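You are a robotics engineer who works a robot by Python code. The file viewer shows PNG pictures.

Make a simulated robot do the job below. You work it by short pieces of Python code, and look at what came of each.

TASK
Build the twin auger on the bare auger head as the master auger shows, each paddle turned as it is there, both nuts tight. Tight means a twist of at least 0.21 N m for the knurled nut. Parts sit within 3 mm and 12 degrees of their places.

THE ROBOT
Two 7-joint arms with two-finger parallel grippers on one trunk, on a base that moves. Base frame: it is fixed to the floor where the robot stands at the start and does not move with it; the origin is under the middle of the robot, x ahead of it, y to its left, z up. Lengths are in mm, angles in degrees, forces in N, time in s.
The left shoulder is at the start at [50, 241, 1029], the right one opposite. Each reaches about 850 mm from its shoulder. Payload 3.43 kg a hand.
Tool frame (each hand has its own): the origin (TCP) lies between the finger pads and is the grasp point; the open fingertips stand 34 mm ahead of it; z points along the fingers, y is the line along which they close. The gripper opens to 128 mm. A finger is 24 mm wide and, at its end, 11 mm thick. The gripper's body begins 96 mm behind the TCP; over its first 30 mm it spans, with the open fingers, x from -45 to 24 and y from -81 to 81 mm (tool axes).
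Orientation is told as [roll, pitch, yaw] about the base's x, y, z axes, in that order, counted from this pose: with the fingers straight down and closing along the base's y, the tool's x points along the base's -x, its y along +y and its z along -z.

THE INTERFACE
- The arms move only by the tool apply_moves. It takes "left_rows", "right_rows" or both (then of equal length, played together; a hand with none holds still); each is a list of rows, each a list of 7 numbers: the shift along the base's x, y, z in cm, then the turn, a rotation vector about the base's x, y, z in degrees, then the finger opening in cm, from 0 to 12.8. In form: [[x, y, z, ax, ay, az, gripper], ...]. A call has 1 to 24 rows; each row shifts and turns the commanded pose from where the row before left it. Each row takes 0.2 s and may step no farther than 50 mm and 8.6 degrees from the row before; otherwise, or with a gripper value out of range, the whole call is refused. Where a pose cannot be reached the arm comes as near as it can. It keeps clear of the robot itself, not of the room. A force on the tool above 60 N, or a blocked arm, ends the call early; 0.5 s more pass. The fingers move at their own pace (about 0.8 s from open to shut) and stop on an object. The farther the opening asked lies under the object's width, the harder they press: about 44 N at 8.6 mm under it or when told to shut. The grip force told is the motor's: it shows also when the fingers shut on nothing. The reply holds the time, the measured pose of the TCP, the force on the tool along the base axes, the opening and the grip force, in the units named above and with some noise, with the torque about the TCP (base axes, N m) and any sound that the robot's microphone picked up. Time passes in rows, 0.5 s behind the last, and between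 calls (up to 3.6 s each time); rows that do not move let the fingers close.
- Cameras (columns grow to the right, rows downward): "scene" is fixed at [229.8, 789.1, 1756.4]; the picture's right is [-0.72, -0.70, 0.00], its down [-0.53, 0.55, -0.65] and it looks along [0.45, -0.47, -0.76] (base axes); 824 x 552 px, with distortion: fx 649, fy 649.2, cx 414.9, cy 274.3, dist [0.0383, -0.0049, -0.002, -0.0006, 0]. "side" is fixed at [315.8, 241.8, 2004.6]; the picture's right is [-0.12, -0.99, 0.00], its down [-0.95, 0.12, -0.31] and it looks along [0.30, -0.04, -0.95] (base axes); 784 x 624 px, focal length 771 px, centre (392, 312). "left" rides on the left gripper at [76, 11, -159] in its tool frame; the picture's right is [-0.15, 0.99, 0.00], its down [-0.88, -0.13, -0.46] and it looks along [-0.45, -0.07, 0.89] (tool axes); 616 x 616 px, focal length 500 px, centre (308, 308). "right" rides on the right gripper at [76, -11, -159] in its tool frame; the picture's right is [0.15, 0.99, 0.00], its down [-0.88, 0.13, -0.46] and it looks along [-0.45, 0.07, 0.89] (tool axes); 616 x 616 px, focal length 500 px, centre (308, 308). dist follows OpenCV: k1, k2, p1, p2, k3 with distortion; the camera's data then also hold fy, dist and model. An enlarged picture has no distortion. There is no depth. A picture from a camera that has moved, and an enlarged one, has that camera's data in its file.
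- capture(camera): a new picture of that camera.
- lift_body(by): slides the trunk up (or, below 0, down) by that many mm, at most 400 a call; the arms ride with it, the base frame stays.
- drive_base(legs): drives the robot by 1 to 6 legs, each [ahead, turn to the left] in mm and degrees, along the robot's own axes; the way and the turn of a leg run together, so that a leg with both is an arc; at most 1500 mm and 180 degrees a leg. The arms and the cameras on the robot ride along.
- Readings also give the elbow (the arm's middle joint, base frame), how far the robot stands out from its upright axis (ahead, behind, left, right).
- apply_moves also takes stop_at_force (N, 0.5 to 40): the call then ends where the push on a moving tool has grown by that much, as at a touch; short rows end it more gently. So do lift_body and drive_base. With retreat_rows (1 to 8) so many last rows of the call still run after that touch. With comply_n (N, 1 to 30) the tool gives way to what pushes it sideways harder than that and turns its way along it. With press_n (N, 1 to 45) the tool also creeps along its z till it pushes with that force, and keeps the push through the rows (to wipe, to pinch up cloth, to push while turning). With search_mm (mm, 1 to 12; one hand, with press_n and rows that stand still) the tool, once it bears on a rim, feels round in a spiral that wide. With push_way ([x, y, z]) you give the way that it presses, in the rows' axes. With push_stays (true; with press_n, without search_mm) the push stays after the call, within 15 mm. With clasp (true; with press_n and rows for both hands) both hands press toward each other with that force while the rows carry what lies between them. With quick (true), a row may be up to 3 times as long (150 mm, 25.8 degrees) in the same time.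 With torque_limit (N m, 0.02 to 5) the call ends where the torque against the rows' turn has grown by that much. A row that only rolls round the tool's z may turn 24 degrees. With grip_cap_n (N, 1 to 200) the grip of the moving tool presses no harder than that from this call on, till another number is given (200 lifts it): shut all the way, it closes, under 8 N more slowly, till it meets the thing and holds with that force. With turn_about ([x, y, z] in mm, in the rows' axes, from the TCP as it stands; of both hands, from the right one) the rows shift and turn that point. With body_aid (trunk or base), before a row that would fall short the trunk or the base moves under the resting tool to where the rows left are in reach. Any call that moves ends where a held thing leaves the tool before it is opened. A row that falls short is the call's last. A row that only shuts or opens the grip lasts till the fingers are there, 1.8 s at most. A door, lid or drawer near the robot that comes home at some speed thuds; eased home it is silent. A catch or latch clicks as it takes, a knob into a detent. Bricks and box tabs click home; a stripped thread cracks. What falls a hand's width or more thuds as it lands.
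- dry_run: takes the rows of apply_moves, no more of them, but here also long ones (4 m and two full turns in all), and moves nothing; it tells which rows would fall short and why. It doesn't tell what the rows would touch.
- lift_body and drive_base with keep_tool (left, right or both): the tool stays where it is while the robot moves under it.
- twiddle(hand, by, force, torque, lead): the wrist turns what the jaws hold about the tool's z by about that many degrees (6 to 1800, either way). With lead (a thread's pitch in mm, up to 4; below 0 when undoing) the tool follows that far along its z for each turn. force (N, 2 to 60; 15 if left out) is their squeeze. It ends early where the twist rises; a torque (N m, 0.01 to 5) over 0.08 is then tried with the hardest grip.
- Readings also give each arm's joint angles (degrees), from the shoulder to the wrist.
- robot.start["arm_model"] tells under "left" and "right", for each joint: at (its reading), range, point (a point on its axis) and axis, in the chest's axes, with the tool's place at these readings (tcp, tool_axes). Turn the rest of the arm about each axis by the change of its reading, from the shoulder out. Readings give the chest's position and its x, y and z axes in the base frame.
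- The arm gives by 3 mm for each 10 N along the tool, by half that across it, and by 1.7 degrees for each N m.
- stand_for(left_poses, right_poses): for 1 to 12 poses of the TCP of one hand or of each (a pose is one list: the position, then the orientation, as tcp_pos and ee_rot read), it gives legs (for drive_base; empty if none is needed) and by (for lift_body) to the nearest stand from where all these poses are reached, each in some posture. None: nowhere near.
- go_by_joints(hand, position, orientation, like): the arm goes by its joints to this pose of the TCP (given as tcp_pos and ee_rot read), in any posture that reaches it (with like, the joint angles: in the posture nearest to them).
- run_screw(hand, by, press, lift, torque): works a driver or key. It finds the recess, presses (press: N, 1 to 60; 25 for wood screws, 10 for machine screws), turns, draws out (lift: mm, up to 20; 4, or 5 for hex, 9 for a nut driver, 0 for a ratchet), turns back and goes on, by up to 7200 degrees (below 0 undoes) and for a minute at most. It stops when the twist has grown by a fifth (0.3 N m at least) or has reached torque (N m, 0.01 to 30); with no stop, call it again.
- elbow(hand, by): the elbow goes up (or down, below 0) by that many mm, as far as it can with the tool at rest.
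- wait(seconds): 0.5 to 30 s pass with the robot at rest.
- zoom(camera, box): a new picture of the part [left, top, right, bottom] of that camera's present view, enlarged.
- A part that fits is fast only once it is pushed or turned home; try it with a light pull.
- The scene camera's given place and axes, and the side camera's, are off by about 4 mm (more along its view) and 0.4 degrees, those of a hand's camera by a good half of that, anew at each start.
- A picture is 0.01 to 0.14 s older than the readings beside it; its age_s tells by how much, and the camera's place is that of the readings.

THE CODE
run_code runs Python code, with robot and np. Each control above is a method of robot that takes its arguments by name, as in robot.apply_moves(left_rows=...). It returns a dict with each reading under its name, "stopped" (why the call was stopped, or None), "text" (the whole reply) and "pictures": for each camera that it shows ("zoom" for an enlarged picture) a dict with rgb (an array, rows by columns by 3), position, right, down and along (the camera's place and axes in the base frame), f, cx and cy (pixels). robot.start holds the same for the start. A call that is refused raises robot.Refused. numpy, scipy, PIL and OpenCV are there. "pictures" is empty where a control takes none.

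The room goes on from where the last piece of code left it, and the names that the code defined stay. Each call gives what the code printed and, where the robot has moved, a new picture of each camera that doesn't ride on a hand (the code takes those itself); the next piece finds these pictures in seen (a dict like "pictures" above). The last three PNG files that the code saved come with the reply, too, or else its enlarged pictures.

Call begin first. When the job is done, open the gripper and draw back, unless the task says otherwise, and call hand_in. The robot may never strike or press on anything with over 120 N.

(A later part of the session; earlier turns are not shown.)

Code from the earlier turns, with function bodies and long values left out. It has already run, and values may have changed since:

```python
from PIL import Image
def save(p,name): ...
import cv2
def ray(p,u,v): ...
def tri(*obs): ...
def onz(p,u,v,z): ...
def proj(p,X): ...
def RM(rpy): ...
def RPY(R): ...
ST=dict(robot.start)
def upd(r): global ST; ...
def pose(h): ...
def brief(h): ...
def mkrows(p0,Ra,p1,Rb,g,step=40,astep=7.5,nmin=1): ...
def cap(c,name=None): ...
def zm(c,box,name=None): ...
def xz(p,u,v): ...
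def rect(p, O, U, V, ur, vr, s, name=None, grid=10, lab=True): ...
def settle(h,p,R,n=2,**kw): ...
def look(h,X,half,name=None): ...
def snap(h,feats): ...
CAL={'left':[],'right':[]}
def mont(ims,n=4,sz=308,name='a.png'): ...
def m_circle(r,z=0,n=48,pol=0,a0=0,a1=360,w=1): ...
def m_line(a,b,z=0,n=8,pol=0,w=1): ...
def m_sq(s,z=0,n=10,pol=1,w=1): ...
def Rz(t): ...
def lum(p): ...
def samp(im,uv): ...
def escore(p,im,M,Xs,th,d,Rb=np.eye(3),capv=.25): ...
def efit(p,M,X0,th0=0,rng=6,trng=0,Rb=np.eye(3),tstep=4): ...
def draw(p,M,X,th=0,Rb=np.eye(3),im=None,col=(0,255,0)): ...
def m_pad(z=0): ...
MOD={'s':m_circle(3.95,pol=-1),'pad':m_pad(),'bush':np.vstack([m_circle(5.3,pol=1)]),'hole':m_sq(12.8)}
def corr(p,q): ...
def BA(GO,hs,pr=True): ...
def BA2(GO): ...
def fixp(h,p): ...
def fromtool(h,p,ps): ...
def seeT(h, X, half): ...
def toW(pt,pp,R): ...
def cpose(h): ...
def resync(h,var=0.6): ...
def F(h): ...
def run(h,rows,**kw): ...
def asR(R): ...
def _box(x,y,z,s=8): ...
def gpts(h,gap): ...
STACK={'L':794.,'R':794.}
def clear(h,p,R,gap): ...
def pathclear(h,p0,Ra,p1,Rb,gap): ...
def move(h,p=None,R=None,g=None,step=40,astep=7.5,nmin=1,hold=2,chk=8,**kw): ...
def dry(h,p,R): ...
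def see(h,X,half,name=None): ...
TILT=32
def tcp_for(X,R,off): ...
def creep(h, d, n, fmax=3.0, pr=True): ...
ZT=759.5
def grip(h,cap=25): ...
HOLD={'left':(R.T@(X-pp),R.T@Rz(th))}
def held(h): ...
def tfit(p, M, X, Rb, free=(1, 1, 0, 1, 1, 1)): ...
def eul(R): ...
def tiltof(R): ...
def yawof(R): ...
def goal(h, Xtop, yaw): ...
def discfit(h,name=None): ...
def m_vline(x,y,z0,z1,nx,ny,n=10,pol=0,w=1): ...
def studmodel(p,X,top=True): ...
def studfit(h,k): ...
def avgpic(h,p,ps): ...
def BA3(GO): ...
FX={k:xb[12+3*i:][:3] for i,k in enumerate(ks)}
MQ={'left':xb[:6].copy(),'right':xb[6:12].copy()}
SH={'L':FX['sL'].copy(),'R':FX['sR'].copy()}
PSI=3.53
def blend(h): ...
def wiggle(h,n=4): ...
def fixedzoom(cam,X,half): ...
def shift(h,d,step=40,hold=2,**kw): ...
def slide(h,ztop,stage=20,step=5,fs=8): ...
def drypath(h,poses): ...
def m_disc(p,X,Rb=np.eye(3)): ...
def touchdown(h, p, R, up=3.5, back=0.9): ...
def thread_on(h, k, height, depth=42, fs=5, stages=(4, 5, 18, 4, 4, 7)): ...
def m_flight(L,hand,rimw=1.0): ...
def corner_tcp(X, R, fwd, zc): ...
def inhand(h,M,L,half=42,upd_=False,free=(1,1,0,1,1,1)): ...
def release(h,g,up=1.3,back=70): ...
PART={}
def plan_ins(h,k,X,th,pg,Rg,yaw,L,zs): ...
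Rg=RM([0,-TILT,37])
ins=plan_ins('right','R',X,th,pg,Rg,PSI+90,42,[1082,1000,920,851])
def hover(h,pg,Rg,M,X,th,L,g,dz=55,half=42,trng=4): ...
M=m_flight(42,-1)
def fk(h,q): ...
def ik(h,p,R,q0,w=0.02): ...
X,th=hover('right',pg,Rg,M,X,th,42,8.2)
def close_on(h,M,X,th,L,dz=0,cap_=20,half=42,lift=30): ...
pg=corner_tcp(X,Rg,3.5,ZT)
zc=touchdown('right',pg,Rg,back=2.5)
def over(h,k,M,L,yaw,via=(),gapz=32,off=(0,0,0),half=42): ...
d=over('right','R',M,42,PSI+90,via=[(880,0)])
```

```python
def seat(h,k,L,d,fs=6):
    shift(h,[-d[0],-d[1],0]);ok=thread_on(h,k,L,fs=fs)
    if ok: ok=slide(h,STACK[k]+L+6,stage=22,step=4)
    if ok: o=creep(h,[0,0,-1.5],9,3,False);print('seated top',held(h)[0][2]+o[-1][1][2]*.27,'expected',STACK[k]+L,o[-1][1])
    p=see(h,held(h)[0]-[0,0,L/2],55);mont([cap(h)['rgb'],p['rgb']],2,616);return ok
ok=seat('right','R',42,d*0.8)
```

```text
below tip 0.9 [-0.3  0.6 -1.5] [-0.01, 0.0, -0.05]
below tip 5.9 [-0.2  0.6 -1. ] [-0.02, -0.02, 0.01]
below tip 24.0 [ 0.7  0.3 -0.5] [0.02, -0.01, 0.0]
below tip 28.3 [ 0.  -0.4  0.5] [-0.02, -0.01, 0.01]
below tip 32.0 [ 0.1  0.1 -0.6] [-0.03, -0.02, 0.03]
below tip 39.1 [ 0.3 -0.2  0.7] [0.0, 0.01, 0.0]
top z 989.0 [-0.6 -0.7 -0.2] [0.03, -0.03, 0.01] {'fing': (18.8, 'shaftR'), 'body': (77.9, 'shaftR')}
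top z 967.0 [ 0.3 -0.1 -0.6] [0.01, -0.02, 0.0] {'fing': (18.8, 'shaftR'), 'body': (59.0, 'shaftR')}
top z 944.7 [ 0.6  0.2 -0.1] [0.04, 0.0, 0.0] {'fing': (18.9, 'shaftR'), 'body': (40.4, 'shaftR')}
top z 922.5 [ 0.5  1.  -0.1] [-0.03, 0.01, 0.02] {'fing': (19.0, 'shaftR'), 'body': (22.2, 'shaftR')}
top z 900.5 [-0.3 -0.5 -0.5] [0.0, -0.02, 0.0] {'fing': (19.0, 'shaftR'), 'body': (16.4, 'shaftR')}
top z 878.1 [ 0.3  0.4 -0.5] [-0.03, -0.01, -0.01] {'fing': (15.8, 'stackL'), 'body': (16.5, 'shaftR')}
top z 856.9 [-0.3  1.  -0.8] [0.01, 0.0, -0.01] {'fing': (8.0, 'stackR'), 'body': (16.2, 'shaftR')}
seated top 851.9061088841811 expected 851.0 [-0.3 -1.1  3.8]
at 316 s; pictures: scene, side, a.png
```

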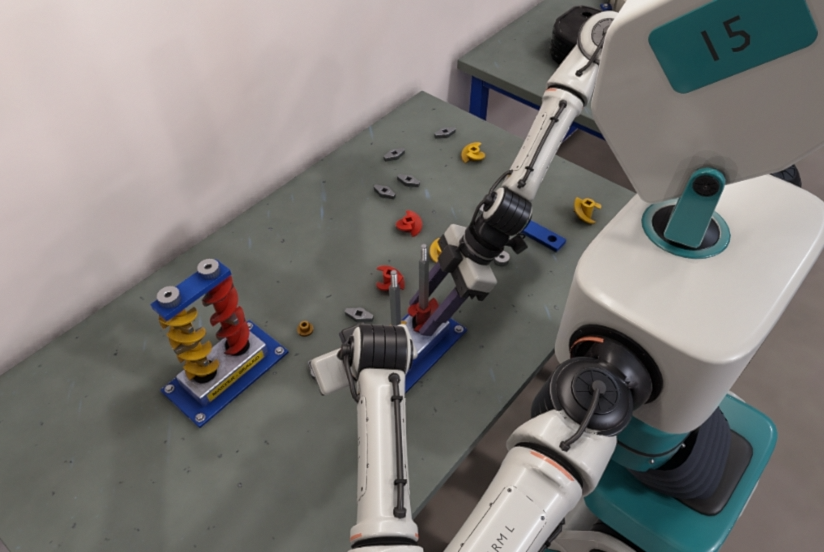

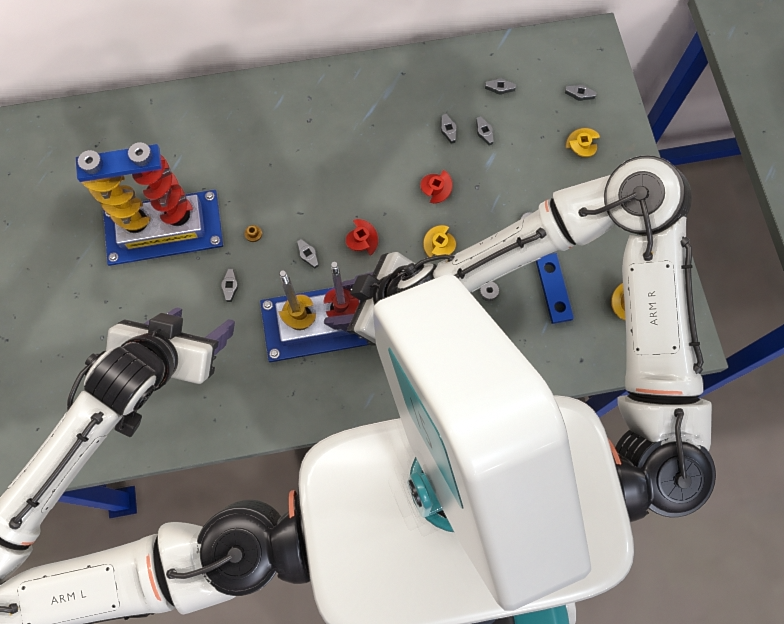

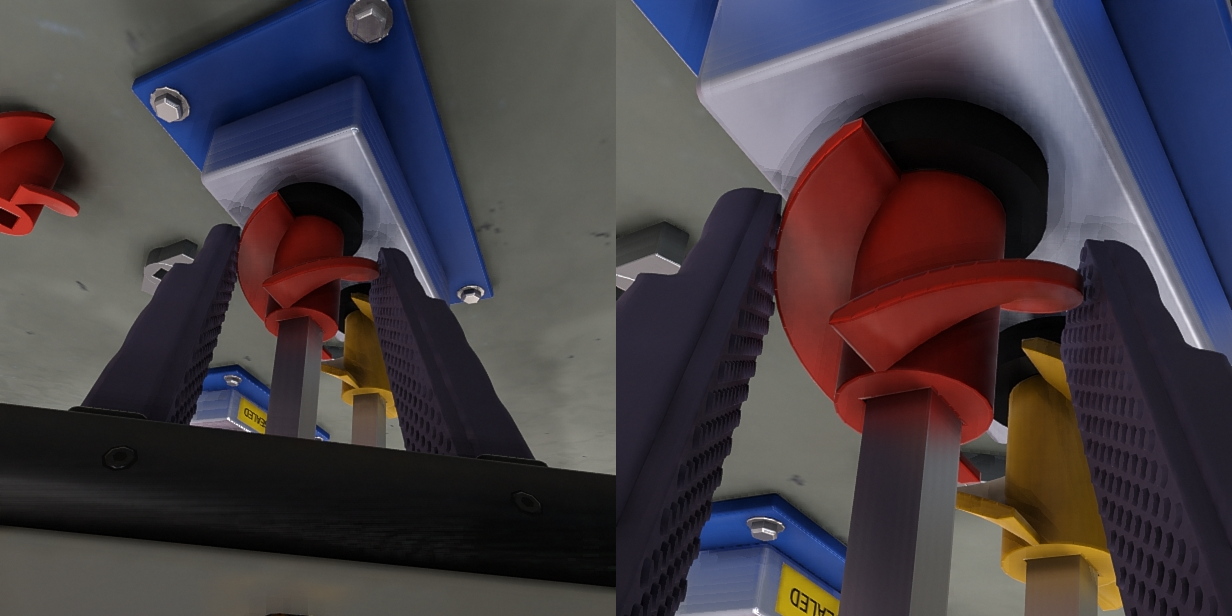

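```python
release('right',6.8);STACK['R']=851.5
r=move('right',[760,60,960],[0,-TILT,25]);r=move('right',[900,-80,950],[0,-40,0])
X,th=FX['pad1'].copy(),-8.0;X[2]=ZT+12;Rg=RM([0,-TILT,th]);pg=corner_tcp(X,Rg,2.5,ZT)
ins=plan_ins('left','L',X,th,pg,Rg,PSI,12,[1052,1000,920,863.5]);print(RPY(ins[0][1]),[clear('left',p,R,38) for p,R in ins],clear('left',pg,Rg,50))
print(drypath('left',[(pg+[0,0,130],Rg),(pg,Rg),(pg+[-30,0,280],Rg)]+ins))
M=MOD['pad'];r=move('left',pg+[0,0,130],Rg,g=5.0);X,th=hover('left',pg,Rg,M,X,th,12,5.0,dz=40,half=36)
```

```text
right t 318.0 p [704.2, 263.9, 845.7] r [-0.1, -31.4, 60.1] F [-0.7, 0.3, -0.3] T [-0.01, -0.03, 0.01] gap 68.0 gf 0.0 stop None
right t 321.6 p [684.1, 231.1, 914.3] r [-0.1, -31.4, 60.1] F [-0.2, 1.0, 0.7] T [-0.03, 0.02, 0.02] gap 68.0 gf 0.0 stop None
[  0.   -32.     3.53] [{'fing': (33.6, 'shaftL'), 'body': (154.3, 'shaftL')}, {'fing': (11.0, 'shaftL'), 'body': (109.9, 'shaftL')}, {'fing': (11.0, 'shaftL'), 'body': (42.1, 'shaftL')}, {'fing': (0.0, 'stackL'), 'body': (15.1, 'shaftL')}] {'fing': (0.0, 'table'), 'body': (23.7, 'stackL')}
every row is in reach
left t 329.1 p [778.0, 463.6, 832.1] r [-0.5, -32.0, -7.4] F [0.2, -0.3, -0.2] T [0.0, -0.02, -0.04] gap 50.6 gf 0.1 stop None
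[453.2, 694.1, 1095.3] [82.2, 70.8, -97.7, 123.0, 54.4, -56.6, 52.6]
seen [787.54 460.92 771.5 ] -7.66 0.9 d [-0.08 -0.87  0.  ]
at 329 s; pictures: scene, side, a.png
```

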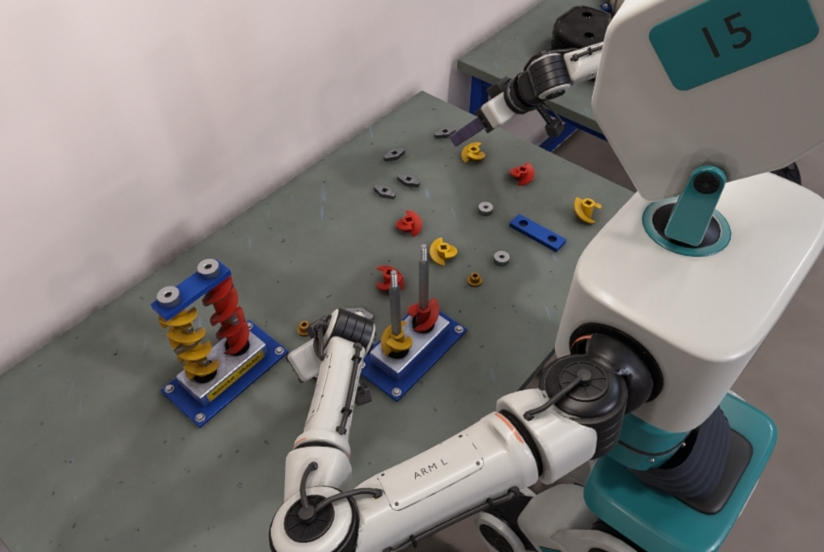

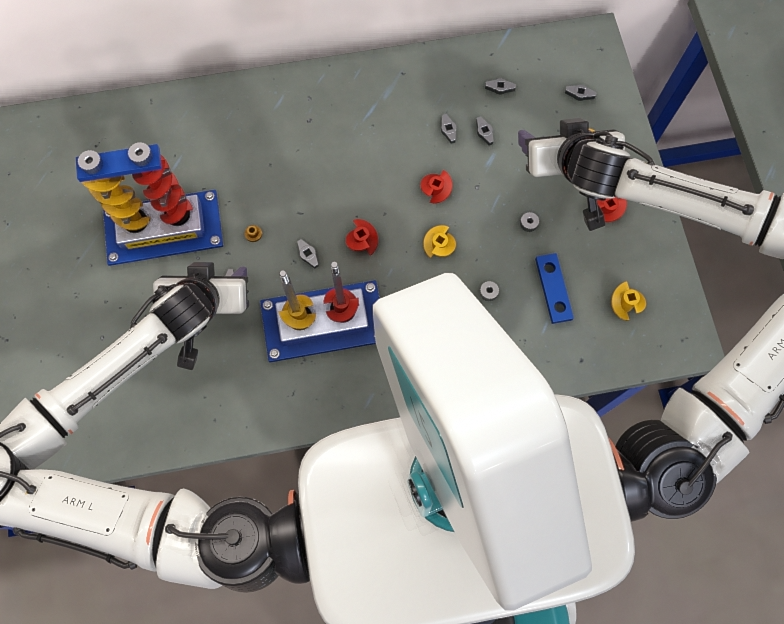

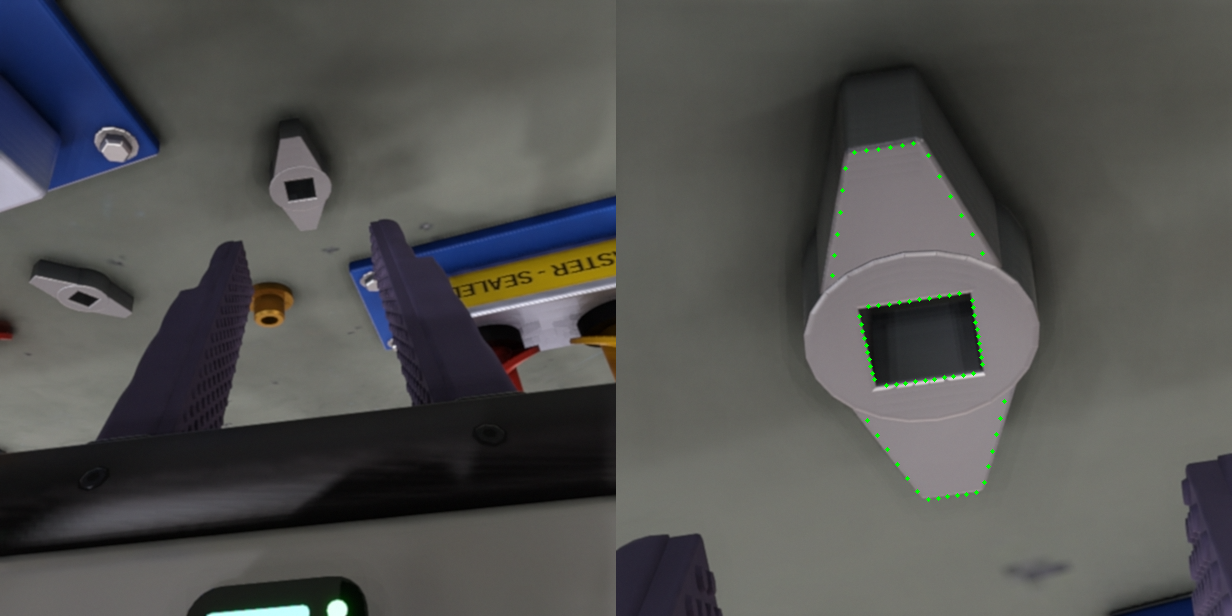

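```python
pg=corner_tcp(X,Rg,2.8,ZT);zc=touchdown('left',pg,Rg,back=1.2);close_on('left',M,X,th,12,zc-pg[2]+0.2,cap_=25,half=36)
import shutil;shutil.copy('a.png','b.png')
d=over('left','L',M,12,PSI,via=[(760,460)],gapz=36,half=36)
```

```text
touch at 794.6 expected 794.7 [-0.5  0.5  3.5]
before [789.64 461.14 771.61] -6.3 0.86
left t 337.9 p [776.1, 462.9, 796.9] r [0.0, -32.3, -8.0] F [0.4, -0.7, 0.1] T [-0.03, -0.02, 0.01] gap 25.2 gf 25.5 stop None
after  [789.14 460.49 771.61] -6.4 0.86
hold [ 2.47 -0.14 27.53]
in hand: d [ 0.01  0.01 -0.  ] dth -1.62 0.85 | free d [0.02 0.01 0.  ] tilt [0.22 0.73] yaw -8.13 0.63
left t 339.0 p [776.0, 462.4, 826.6] r [0.0, -32.3, -8.0] F [0.0, 0.1, 0.3] T [0.0, 0.0, 0.02] gap 25.2 gf 25.6 stop None
goal [ 691.73  344.99 1080.84] [ -0.   -32.32   1.93]
left t 343.3 p [692.2, 343.8, 1080.2] r [0.2, -32.5, 1.9] F [0.6, -0.5, -0.9] T [0.02, 0.03, -0.01] gap 25.2 gf 26.1 stop None
[116.1, 47.8, -76.9, 132.2, 92.6, -98.7, 83.0] [533.9, 629.3, 1211.1]
in hand: d [0.03 0.01 0.  ] dth -1.59 0.79 | free d [-0.15  0.02  0.  ] tilt [1.32 2.29] yaw 1.33 0.58
stud L [ 0.01 -0.07  0.  ] 0.8
diff [-0.2   0.14 47.92] part yaw 1.9651396315705199 tilt [-0.17 -0.24]
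at 346 s; pictures: scene, side, b.png, a.png
```

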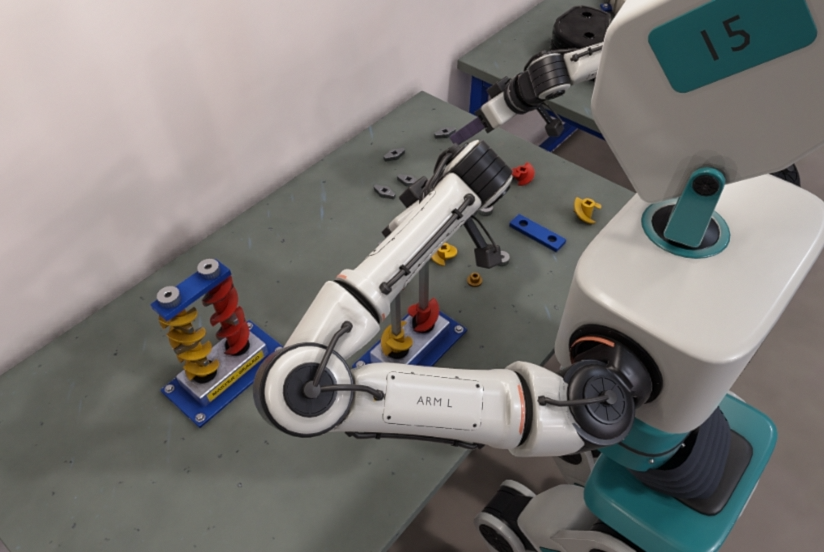

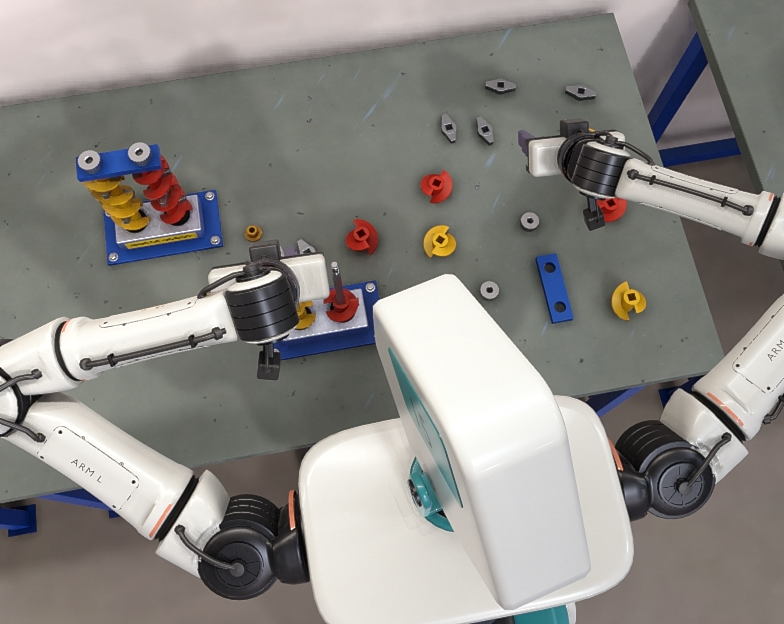

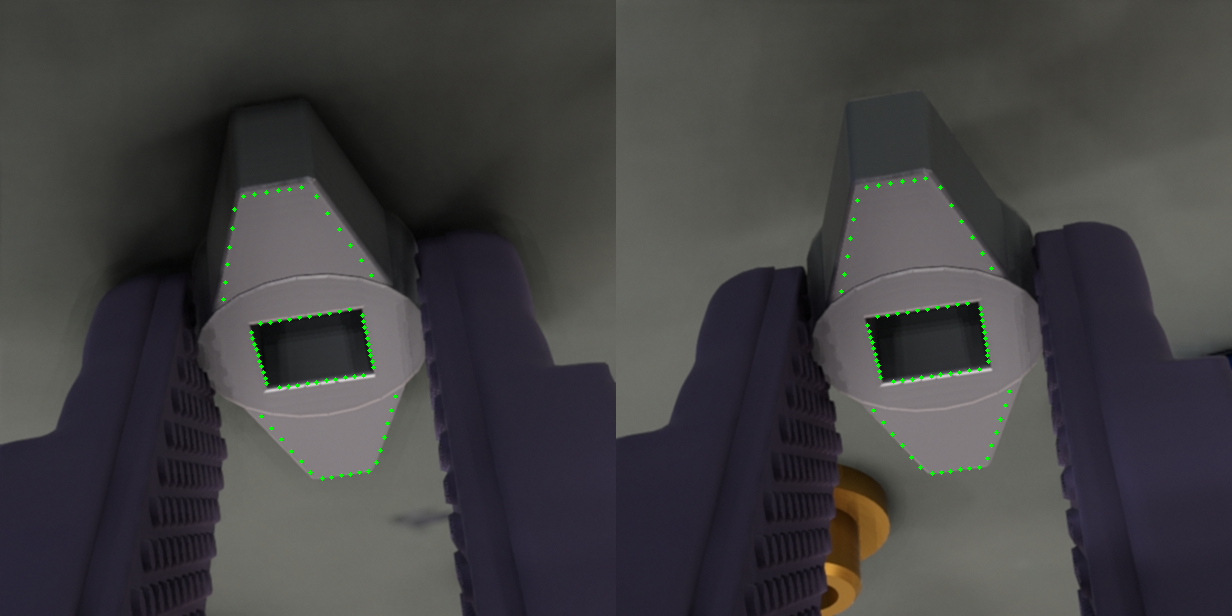

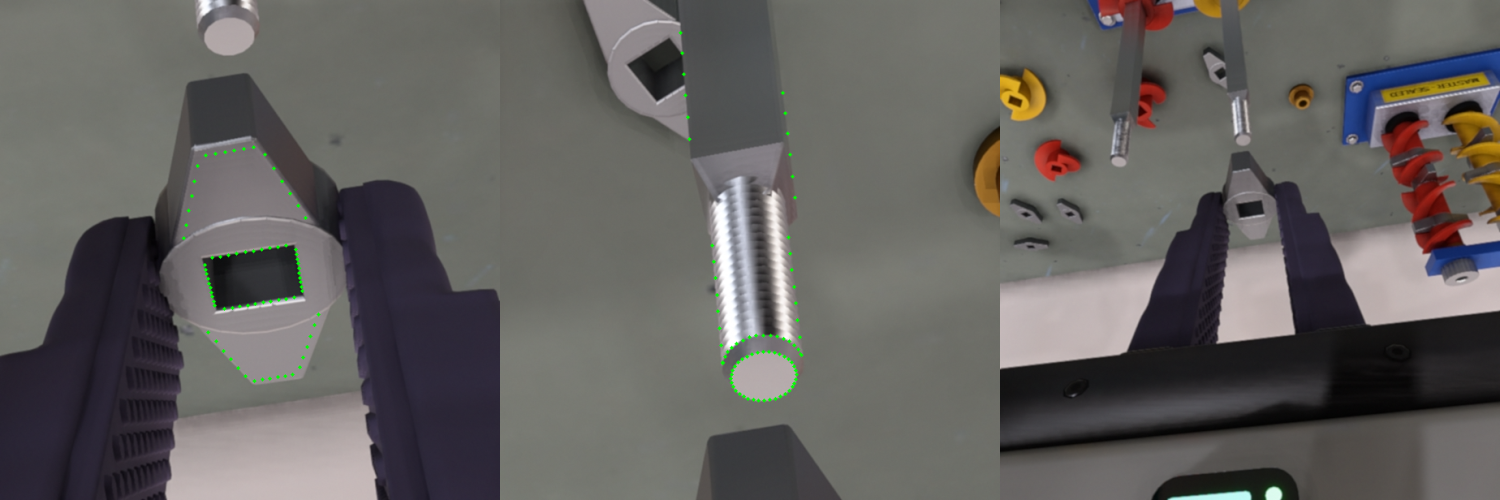

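```python
X0,Rb=held('left');p=see('left',X0-[0,0,5],34)
I1=rect(p,X0,-Rb[:,1],Rb[:,0],(-20,20),(-48,36),14,grid=2)
q=corr(avgpic('right',CAL['right'][5]['z']['pad2'],CAL['right'][5]['pose']),MQ['right']);Xq,tq,s=efit(q,MOD['pad'],FX['pad2'],26.8,3,2)
I2=rect(q,Xq,-Rz(tq)[:,1],Rz(tq)[:,0],(-20,20),(-48,36),14,grid=2)
A=np.hstack([np.array(I1),np.array(I2)])
for x0 in(0,560):
    cv2.circle(A,(x0+280,36*14),13*14,(0,255,0),1);cv2.line(A,(x0+280,0),(x0+280,1176),(0,255,0),1)
    for v in(-28,28,-6.4,6.4):cv2.line(A,(x0+180,int((36-v)*14)),(x0+380,int((36-v)*14)),(0,255,0),1)
Image.fromarray(A).save('a.png');d_=p['position']-X0;print(np.degrees(np.arctan2(np.hypot(*d_[:2]),d_[2])))
```

```text
53.563030306526805
at 346 s; pictures: a.png
```

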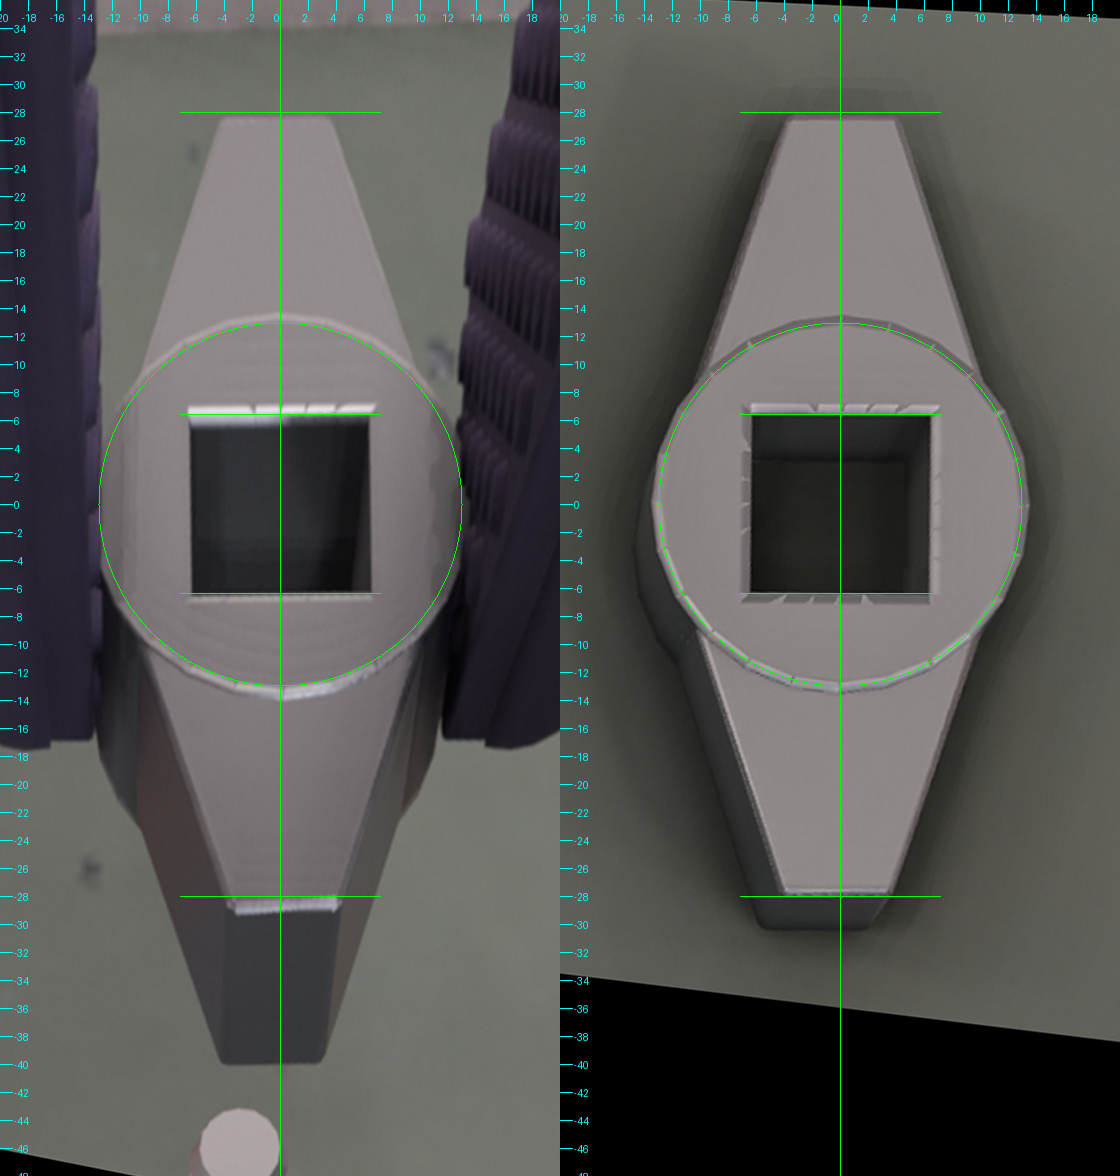

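```python
def setyaw(h,yaw):
    X0,Rb=held(h);pt,Rt=goal(h,X0,yaw);move(h,pt,Rt,chk=None)
setyaw('left',PSI);ok=seat('left','L',12,d+[-0.3,0,0])
```

```text
below tip 1.6 [ 0.9 -0.8 -0.3] [-0.01, 0.05, 0.02]
below tip 6.7 [ 0.3 -0.5 -1.8] [-0.01, 0.0, 0.02]
below tip 24.7 [ 0.2  0.  -1.3] [0.01, 0.01, -0.02]
below tip 29.0 [ 0.9  0.  -0.8] [-0.01, 0.0, 0.01]
below tip 33.2 [-0.4  0.1 -0.7] [-0.01, -0.01, 0.01]
below tip 40.2 [ 2.3 -1.6  0.4] [-0.04, -0.07, -0.01]
top z 958.2 [-0.1 -0.5 -0.9] [0.02, -0.01, -0.04] {'fing': (4.4, 'shaftL'), 'body': (76.4, 'shaftR')}
top z 936.2 [ 0.8 -0.6 -1.6] [-0.01, -0.02, 0.0] {'fing': (4.0, 'shaftL'), 'body': (57.6, 'shaftL')}
top z 914.2 [ 2.3 -0.9  0.7] [-0.03, -0.07, -0.02] {'fing': (4.1, 'shaftL'), 'body': (39.0, 'shaftL')}
top z 892.2 [ 2.  -1.5  0.3] [-0.06, -0.08, -0.04] {'fing': (4.1, 'shaftL'), 'body': (21.1, 'shaftL')}
top z 870.2 [ 2.7 -2.4  0.4] [-0.09, -0.06, -0.04] {'fing': (4.1, 'shaftL'), 'body': (15.6, 'shaftR')}
top z 869.2 [ 0.6 -1.  -1.1] [-0.05, -0.02, -0.02] {'fing': (3.9, 'shaftL'), 'body': (15.3, 'shaftL')}
seated top 862.6714236539304 expected 863.5 [-0.9  1.   3.3]
at 371 s; pictures: scene, side, a.png
```

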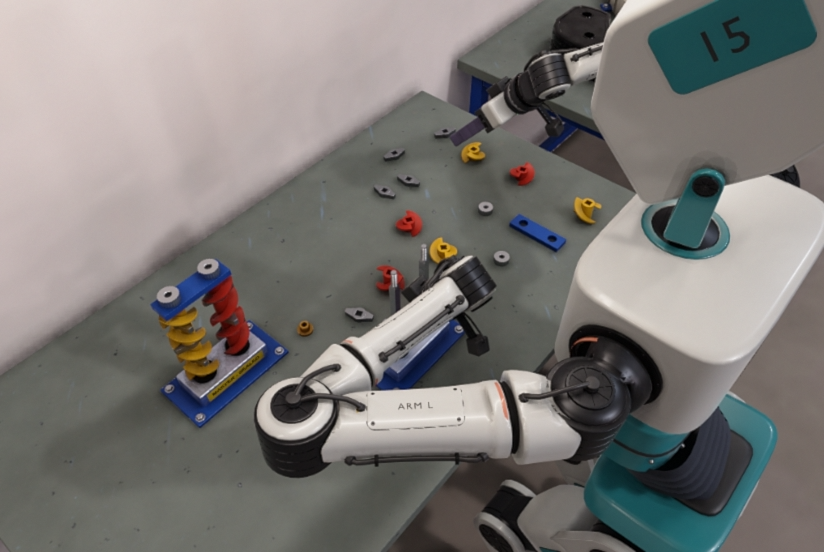

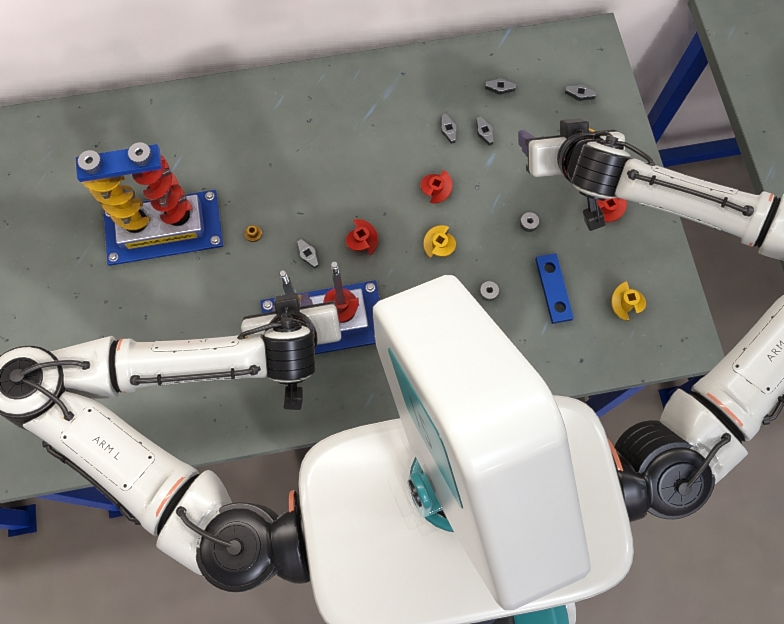

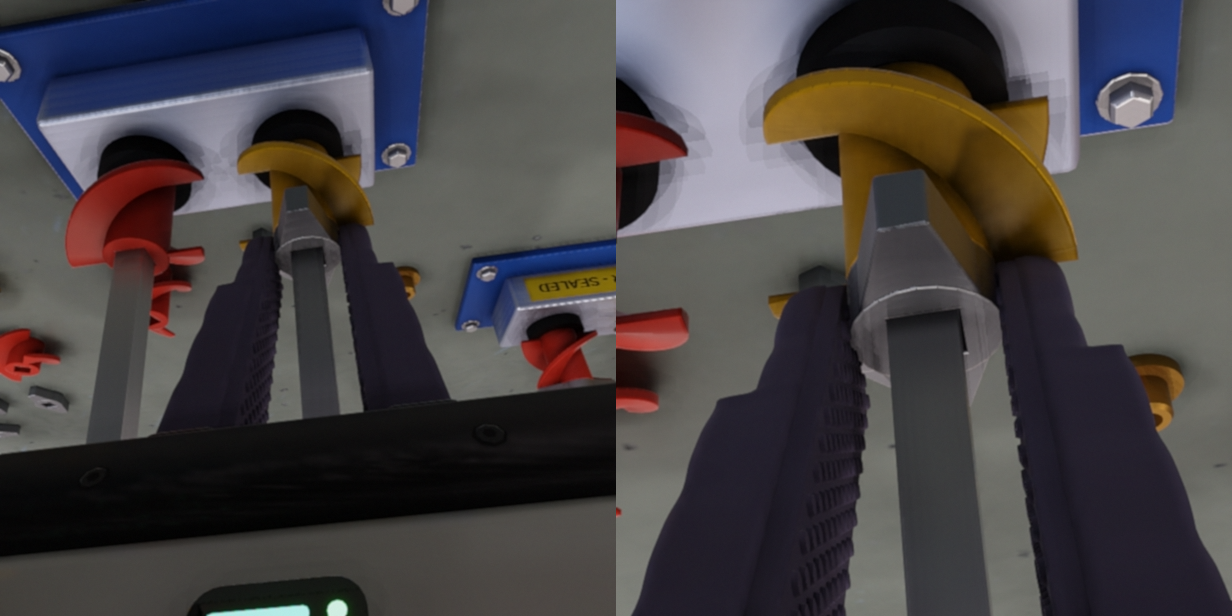

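```python
release('left',3.8,back=50);STACK['L']=863.5
r=move('left',[650,420,990],[0,-TILT,-15],step=25);r=move('left',[660,500,980],[0,-TILT,-20])
X,th=PART['pad3'];Rg=RM([0,-TILT,th]);pg=corner_tcp(X,Rg,2.5,ZT)
ins=plan_ins('right','R',X,th,pg,Rg,PSI+90,12,[1052,1000,920,863.5]);print(RPY(ins[0][1]),[clear('right',p,R,38) for p,R in ins],clear('right',pg,Rg,50))
print(drypath('right',[(pg+[0,0,130],Rg),(pg,Rg),(pg+[-150,0,280],Rg)]+ins))
M=MOD['pad'];r=move('right',pg+[0,0,130],Rg,g=4.6);X,th=hover('right',pg,Rg,M,X,th,12,4.6,dz=40,half=36)
```

```text
left t 372.6 p [692.4, 344.2, 887.5] r [-0.1, -32.0, 3.4] F [-0.4, -0.4, -0.2] T [0.03, 0.06, 0.0] gap 38.5 gf 0.1 stop None
Traceback (most recent call last):
  File "code62", line 2, in <module>
    release('left',3.8,back=50);STACK['L']=863.5
    ~~~~~~~^^^^^^^^^^^^^^^^^^^^
  File "code49", line 4, in release
    pp,R=cpose(h);move(h,pp-R[:,2]*back+[0,0,8],step=15,chk=None,stop_at_force=8);brief(h)
                  ~~~~^^^^^^^^^^^^^^^^^^^^^^^^^^^^^^^^^^^^^^^^^^^^^^^^^^^^^^^^^^^
  File "code25", line 61, in move
    if 'every row' not in d['text']: raise RuntimeError(d['text'])
                                     ^^^^^^^^^^^^^^^^^^^^^^^^^^^^^
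RuntimeError: left hand would fall short: row 1, 2 (row 1: joint 4 at its end (1 is at the shoulder); short by 20.0 mm and 0.0 degrees; the last pose is in reach with the trunk moved by -100.0 mm; with body_aid the robot looks for a place from which the rows are in reach)
at 373 s; pictures: scene, side
```

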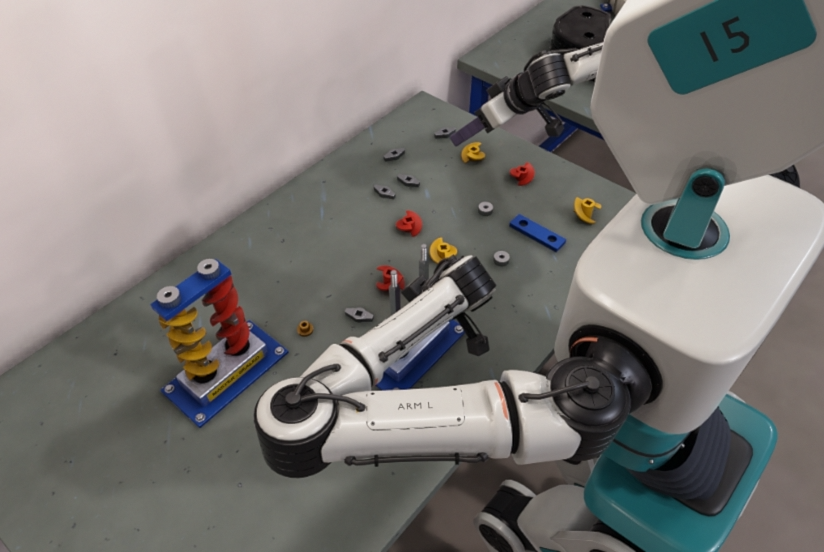

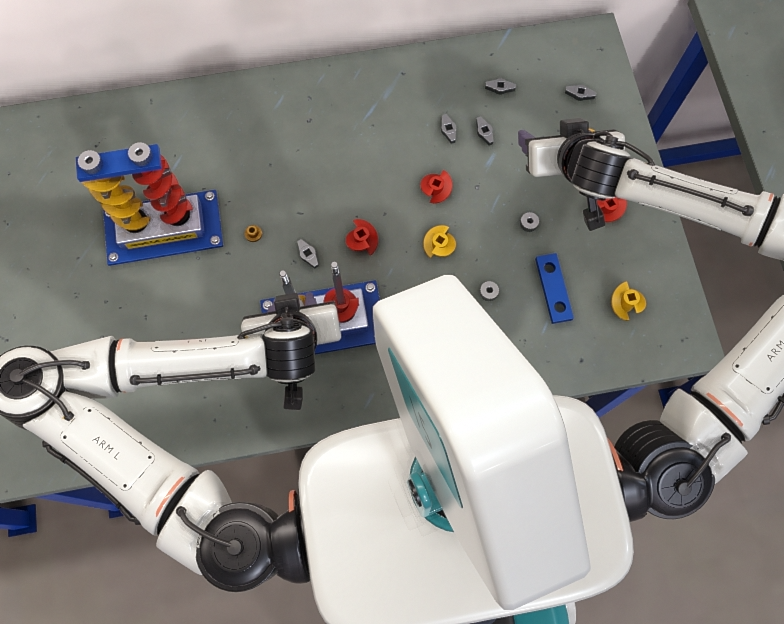

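```python
STACK['L']=863.5
r=shift('left',[0,0,40],step=12,stop_at_force=6);r=shift('left',[0,0,140],step=25,chk=5);brief('left')
r=move('left',[690,520,1060],[0,-TILT,-20])
X,th=PART['pad3'];Rg=RM([0,-TILT,th]);pg=corner_tcp(X,Rg,2.5,ZT)
ins=plan_ins('right','R',X,th,pg,Rg,PSI+90,12,[1052,1000,920,863.5]);print(RPY(ins[0][1]),[clear('right',p,R,38) for p,R in ins],clear('right',pg,Rg,50))
print(drypath('right',[(pg+[0,0,130],Rg),(pg,Rg),(pg+[-150,0,280],Rg)]+ins))
M=MOD['pad'];r=move('right',pg+[0,0,130],Rg,g=4.6);X,th=hover('right',pg,Rg,M,X,th,12,4.6,dz=40,half=36)
```

```text
left t 376.5 p [691.6, 345.1, 1067.0] r [-0.2, -32.1, 3.6] F [-0.3, 1.0, 1.0] T [0.0, 0.02, 0.01] gap 38.5 gf 0.0 stop None
[  0.   -32.    93.53] [{'fing': (33.7, 'shaftR'), 'body': (154.3, 'shaftR')}, {'fing': (11.0, 'shaftR'), 'body': (109.9, 'shaftR')}, {'fing': (11.0, 'shaftR'), 'body': (42.1, 'shaftR')}, {'fing': (0.0, 'stackR'), 'body': (15.1, 'shaftR')}] {'fing': (0.0, 'table'), 'body': (94.0, 'table')}
every row is in reach
right t 381.6 p [1034.3, 45.4, 832.0] r [0.2, -32.1, 9.4] F [0.3, -0.5, 0.3] T [0.01, 0.01, -0.04] gap 45.8 gf 0.1 stop None
[677.0, -143.6, 1120.1] [94.4, 18.7, -116.0, 58.9, 85.1, -45.1, 42.1]
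seen [1044.79   47.66  771.5 ] 8.76 0.81 d [0.8  0.31 0.  ]
at 382 s; pictures: scene, side, a.png
```

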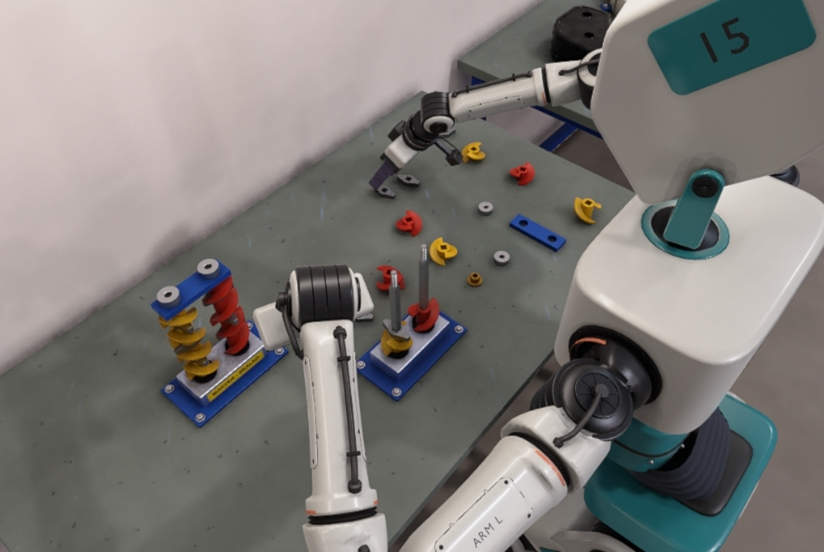

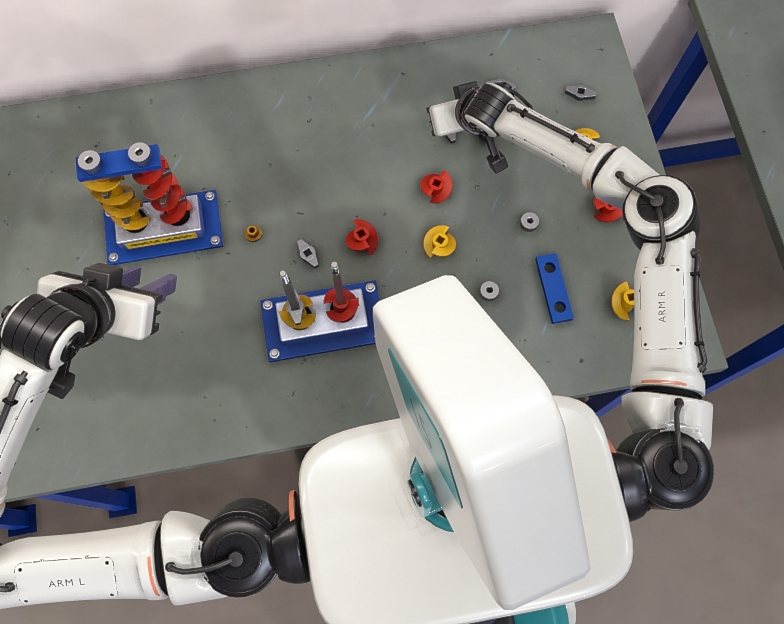

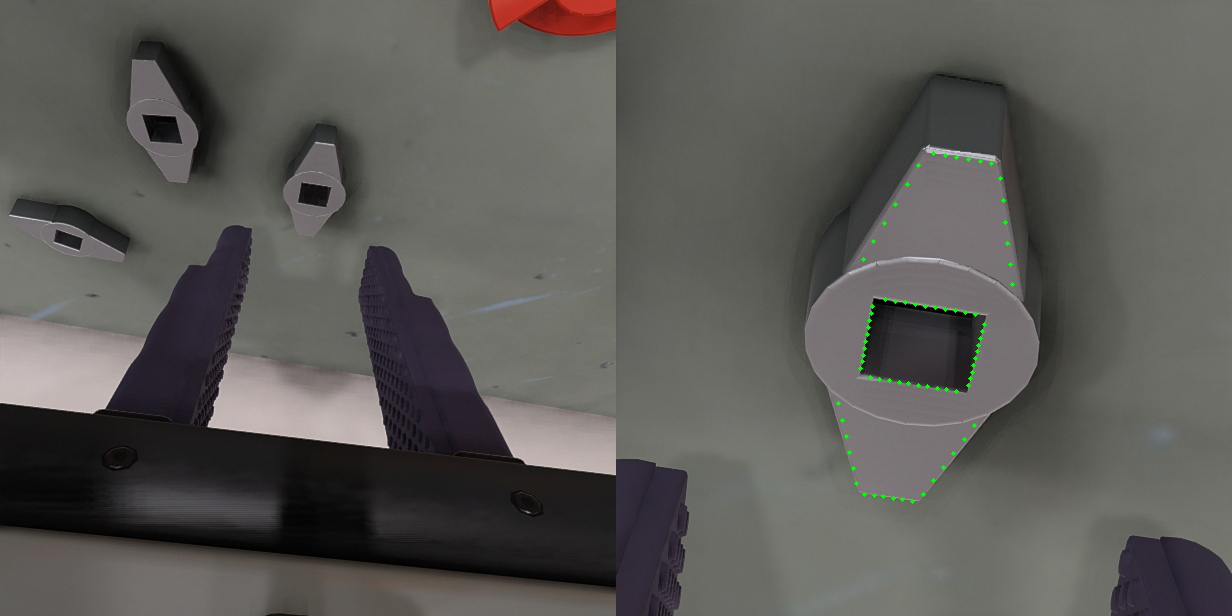

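```python
def m_pad():
    L=[m_sq(12.8,-0.15,10,1,2)]
    for a,b in [((10,-9.4),(27.8,-3.85)),((27.8,3.85),(10,9.4)),((27.8,-3.85),(27.8,3.85))]:
        L+= [m_line(a,b,-0.5,8,-1),m_line(-np.array(a),-np.array(b),-0.5,8,-1)]
    return np.vstack(L)
MOD['pad']=m_pad();M=MOD['pad']
Rg=RM([0,-TILT,9.3]);pg=corner_tcp(X,Rg,2.8,ZT);zc=touchdown('right',pg,Rg,back=1.2);close_on('right',M,X,th,12,zc-pg[2]+0.2,cap_=25,half=36)
shutil.copy('a.png','b.png')
d=over('right','R',M,12,PSI+90,via=[(900,40)],gapz=36,half=36)
```

```text
touch at 794.6 expected 794.7 [ 0.7 -0.8  3.1]
before [1044.7    47.87  771.58] 8.35 0.85
right t 389.5 p [1034.6, 46.0, 796.8] r [-0.3, -31.9, 9.5] F [0.6, -0.6, -0.7] T [-0.01, 0.02, -0.01] gap 25.8 gf 25.5 stop None
after  [1044.09   47.78  771.58] 8.19 0.87
hold [ 4.26  0.32 26.02]
in hand: d [ 0.03 -0.   -0.  ] dth 0.23 0.82 | free d [-0.27 -0.03 -0.  ] tilt [2.26 0.05] yaw 9.02 0.62
right t 390.6 p [1034.0, 46.1, 827.7] r [-0.2, -31.8, 9.5] F [0.3, 0.8, -0.8] T [0.04, 0.0, 0.02] gap 25.8 gf 25.5 stop None
goal [ 709.84  263.2  1080.6 ] [ -0.28 -31.9   94.85]
right t 396.7 p [710.3, 262.9, 1080.0] r [-0.1, -32.0, 94.7] F [-0.1, -0.8, -1.1] T [-0.05, 0.0, 0.01] gap 25.8 gf 25.7 stop None
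[112.7, 20.0, -86.2, 94.9, 120.3, -68.2, -14.8] [649.6, -150.3, 1224.8]
in hand: d [-0.03 -0.07 -0.  ] dth 0.53 0.97 | free d [-0.04 -0.05 -0.  ] tilt [-0.17  0.06] yaw 94.12 0.8
stud R [-1.21 -0.5   0.  ] 0.85
diff [ 0.98 -0.33 47.59] part yaw 94.0118082982496 tilt [ 0.16 -0.09]
at 400 s; pictures: scene, side, b.png, a.png
```

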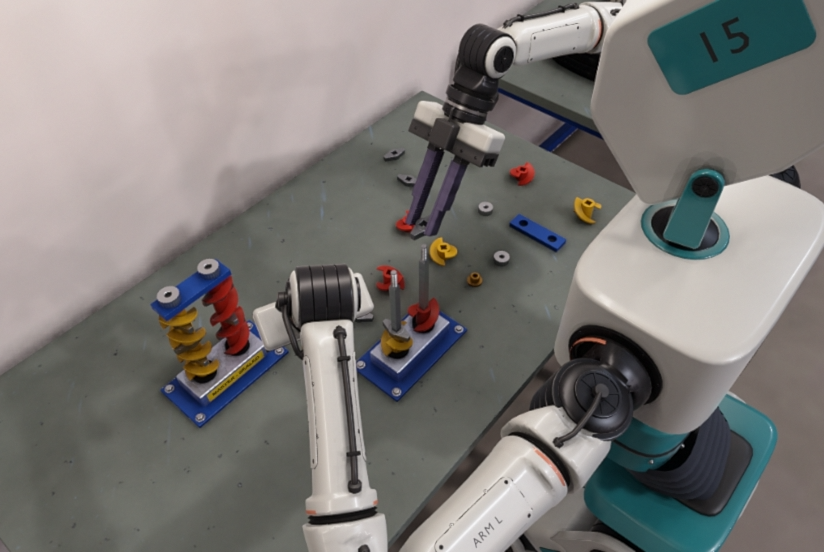

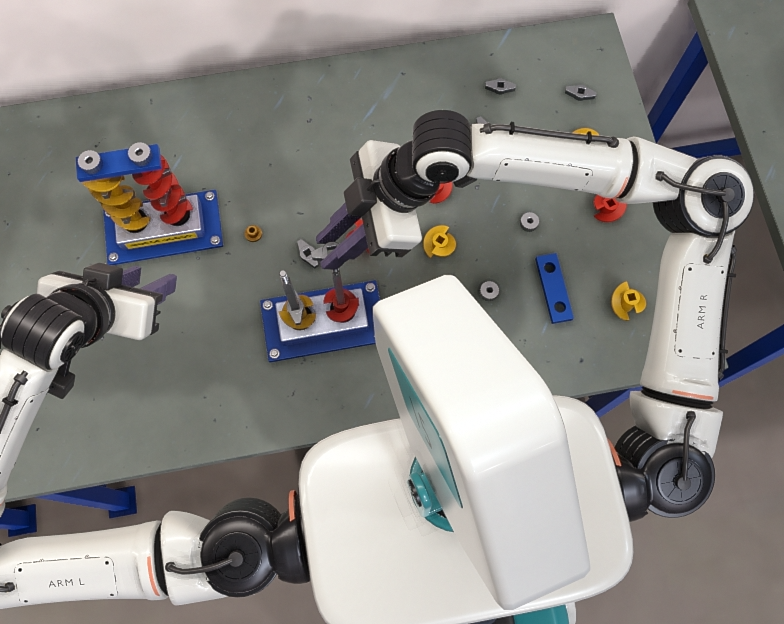

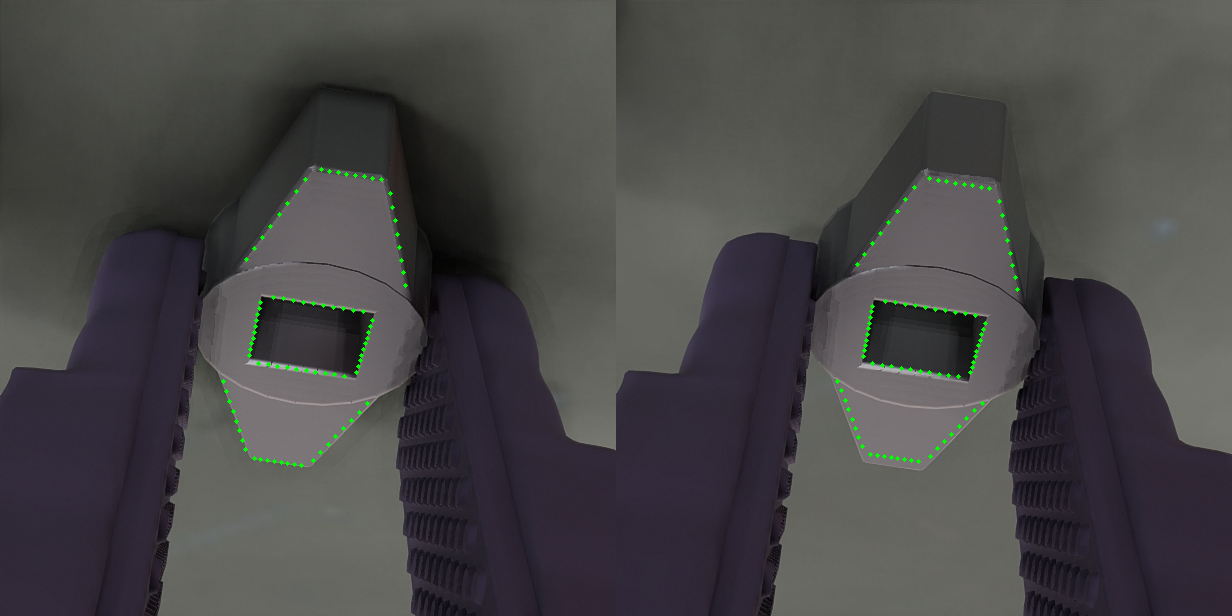

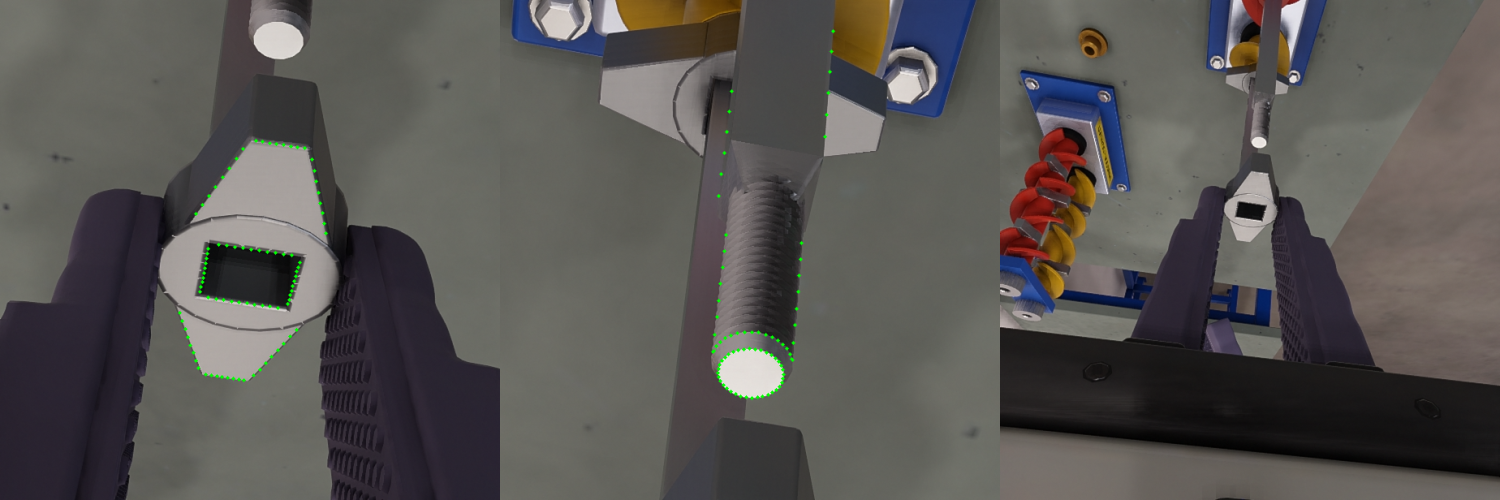

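```python
setyaw('right',PSI+90);ok=seat('right','R',12,d)
```

```text
below tip 0.7 [-0.9  0.1 -1.2] [-0.02, 0.01, 0.01]
below tip 5.9 [-0.3 -0.2 -1.6] [-0.03, 0.04, 0.02]
below tip 23.9 [ 0.2  0.3 -0.6] [0.0, 0.0, -0.03]
below tip 28.0 [-0.1  0.8 -0.5] [-0.02, -0.06, 0.0]
below tip 31.8 [-0.7  0.  -0.7] [0.0, 0.01, 0.01]
below tip 39.1 [ 0.2 -0.5 -1.1] [0.0, 0.0, 0.01]
top z 959.5 [-0.4  0.3 -1. ] [0.0, 0.02, -0.03] {'fing': (4.0, 'shaftR'), 'body': (76.2, 'shaftR')}
top z 937.2 [-0.1 -0.8 -2.1] [-0.04, -0.02, 0.05] {'fing': (4.2, 'shaftR'), 'body': (57.5, 'shaftR')}
top z 915.0 [ 0.6  0.8 -0.5] [0.01, -0.04, -0.02] {'fing': (4.1, 'shaftR'), 'body': (38.6, 'shaftR')}
top z 892.9 [ 0.2 -0.1  0.2] [-0.05, -0.01, 0.0] {'fing': (4.2, 'shaftR'), 'body': (20.3, 'shaftR')}
top z 870.9 [-0.5 -0.2 -0.7] [-0.02, 0.0, 0.01] {'fing': (4.0, 'shaftR'), 'body': (14.1, 'shaftR')}
top z 869.2 [-0.2  1.1 -1.5] [-0.03, 0.01, -0.01] {'fing': (3.9, 'shaftR'), 'body': (14.0, 'shaftR')}
seated top 863.6537556995113 expected 863.5 [2.5 1.1 2.5]
at 424 s; pictures: scene, side, a.png
```

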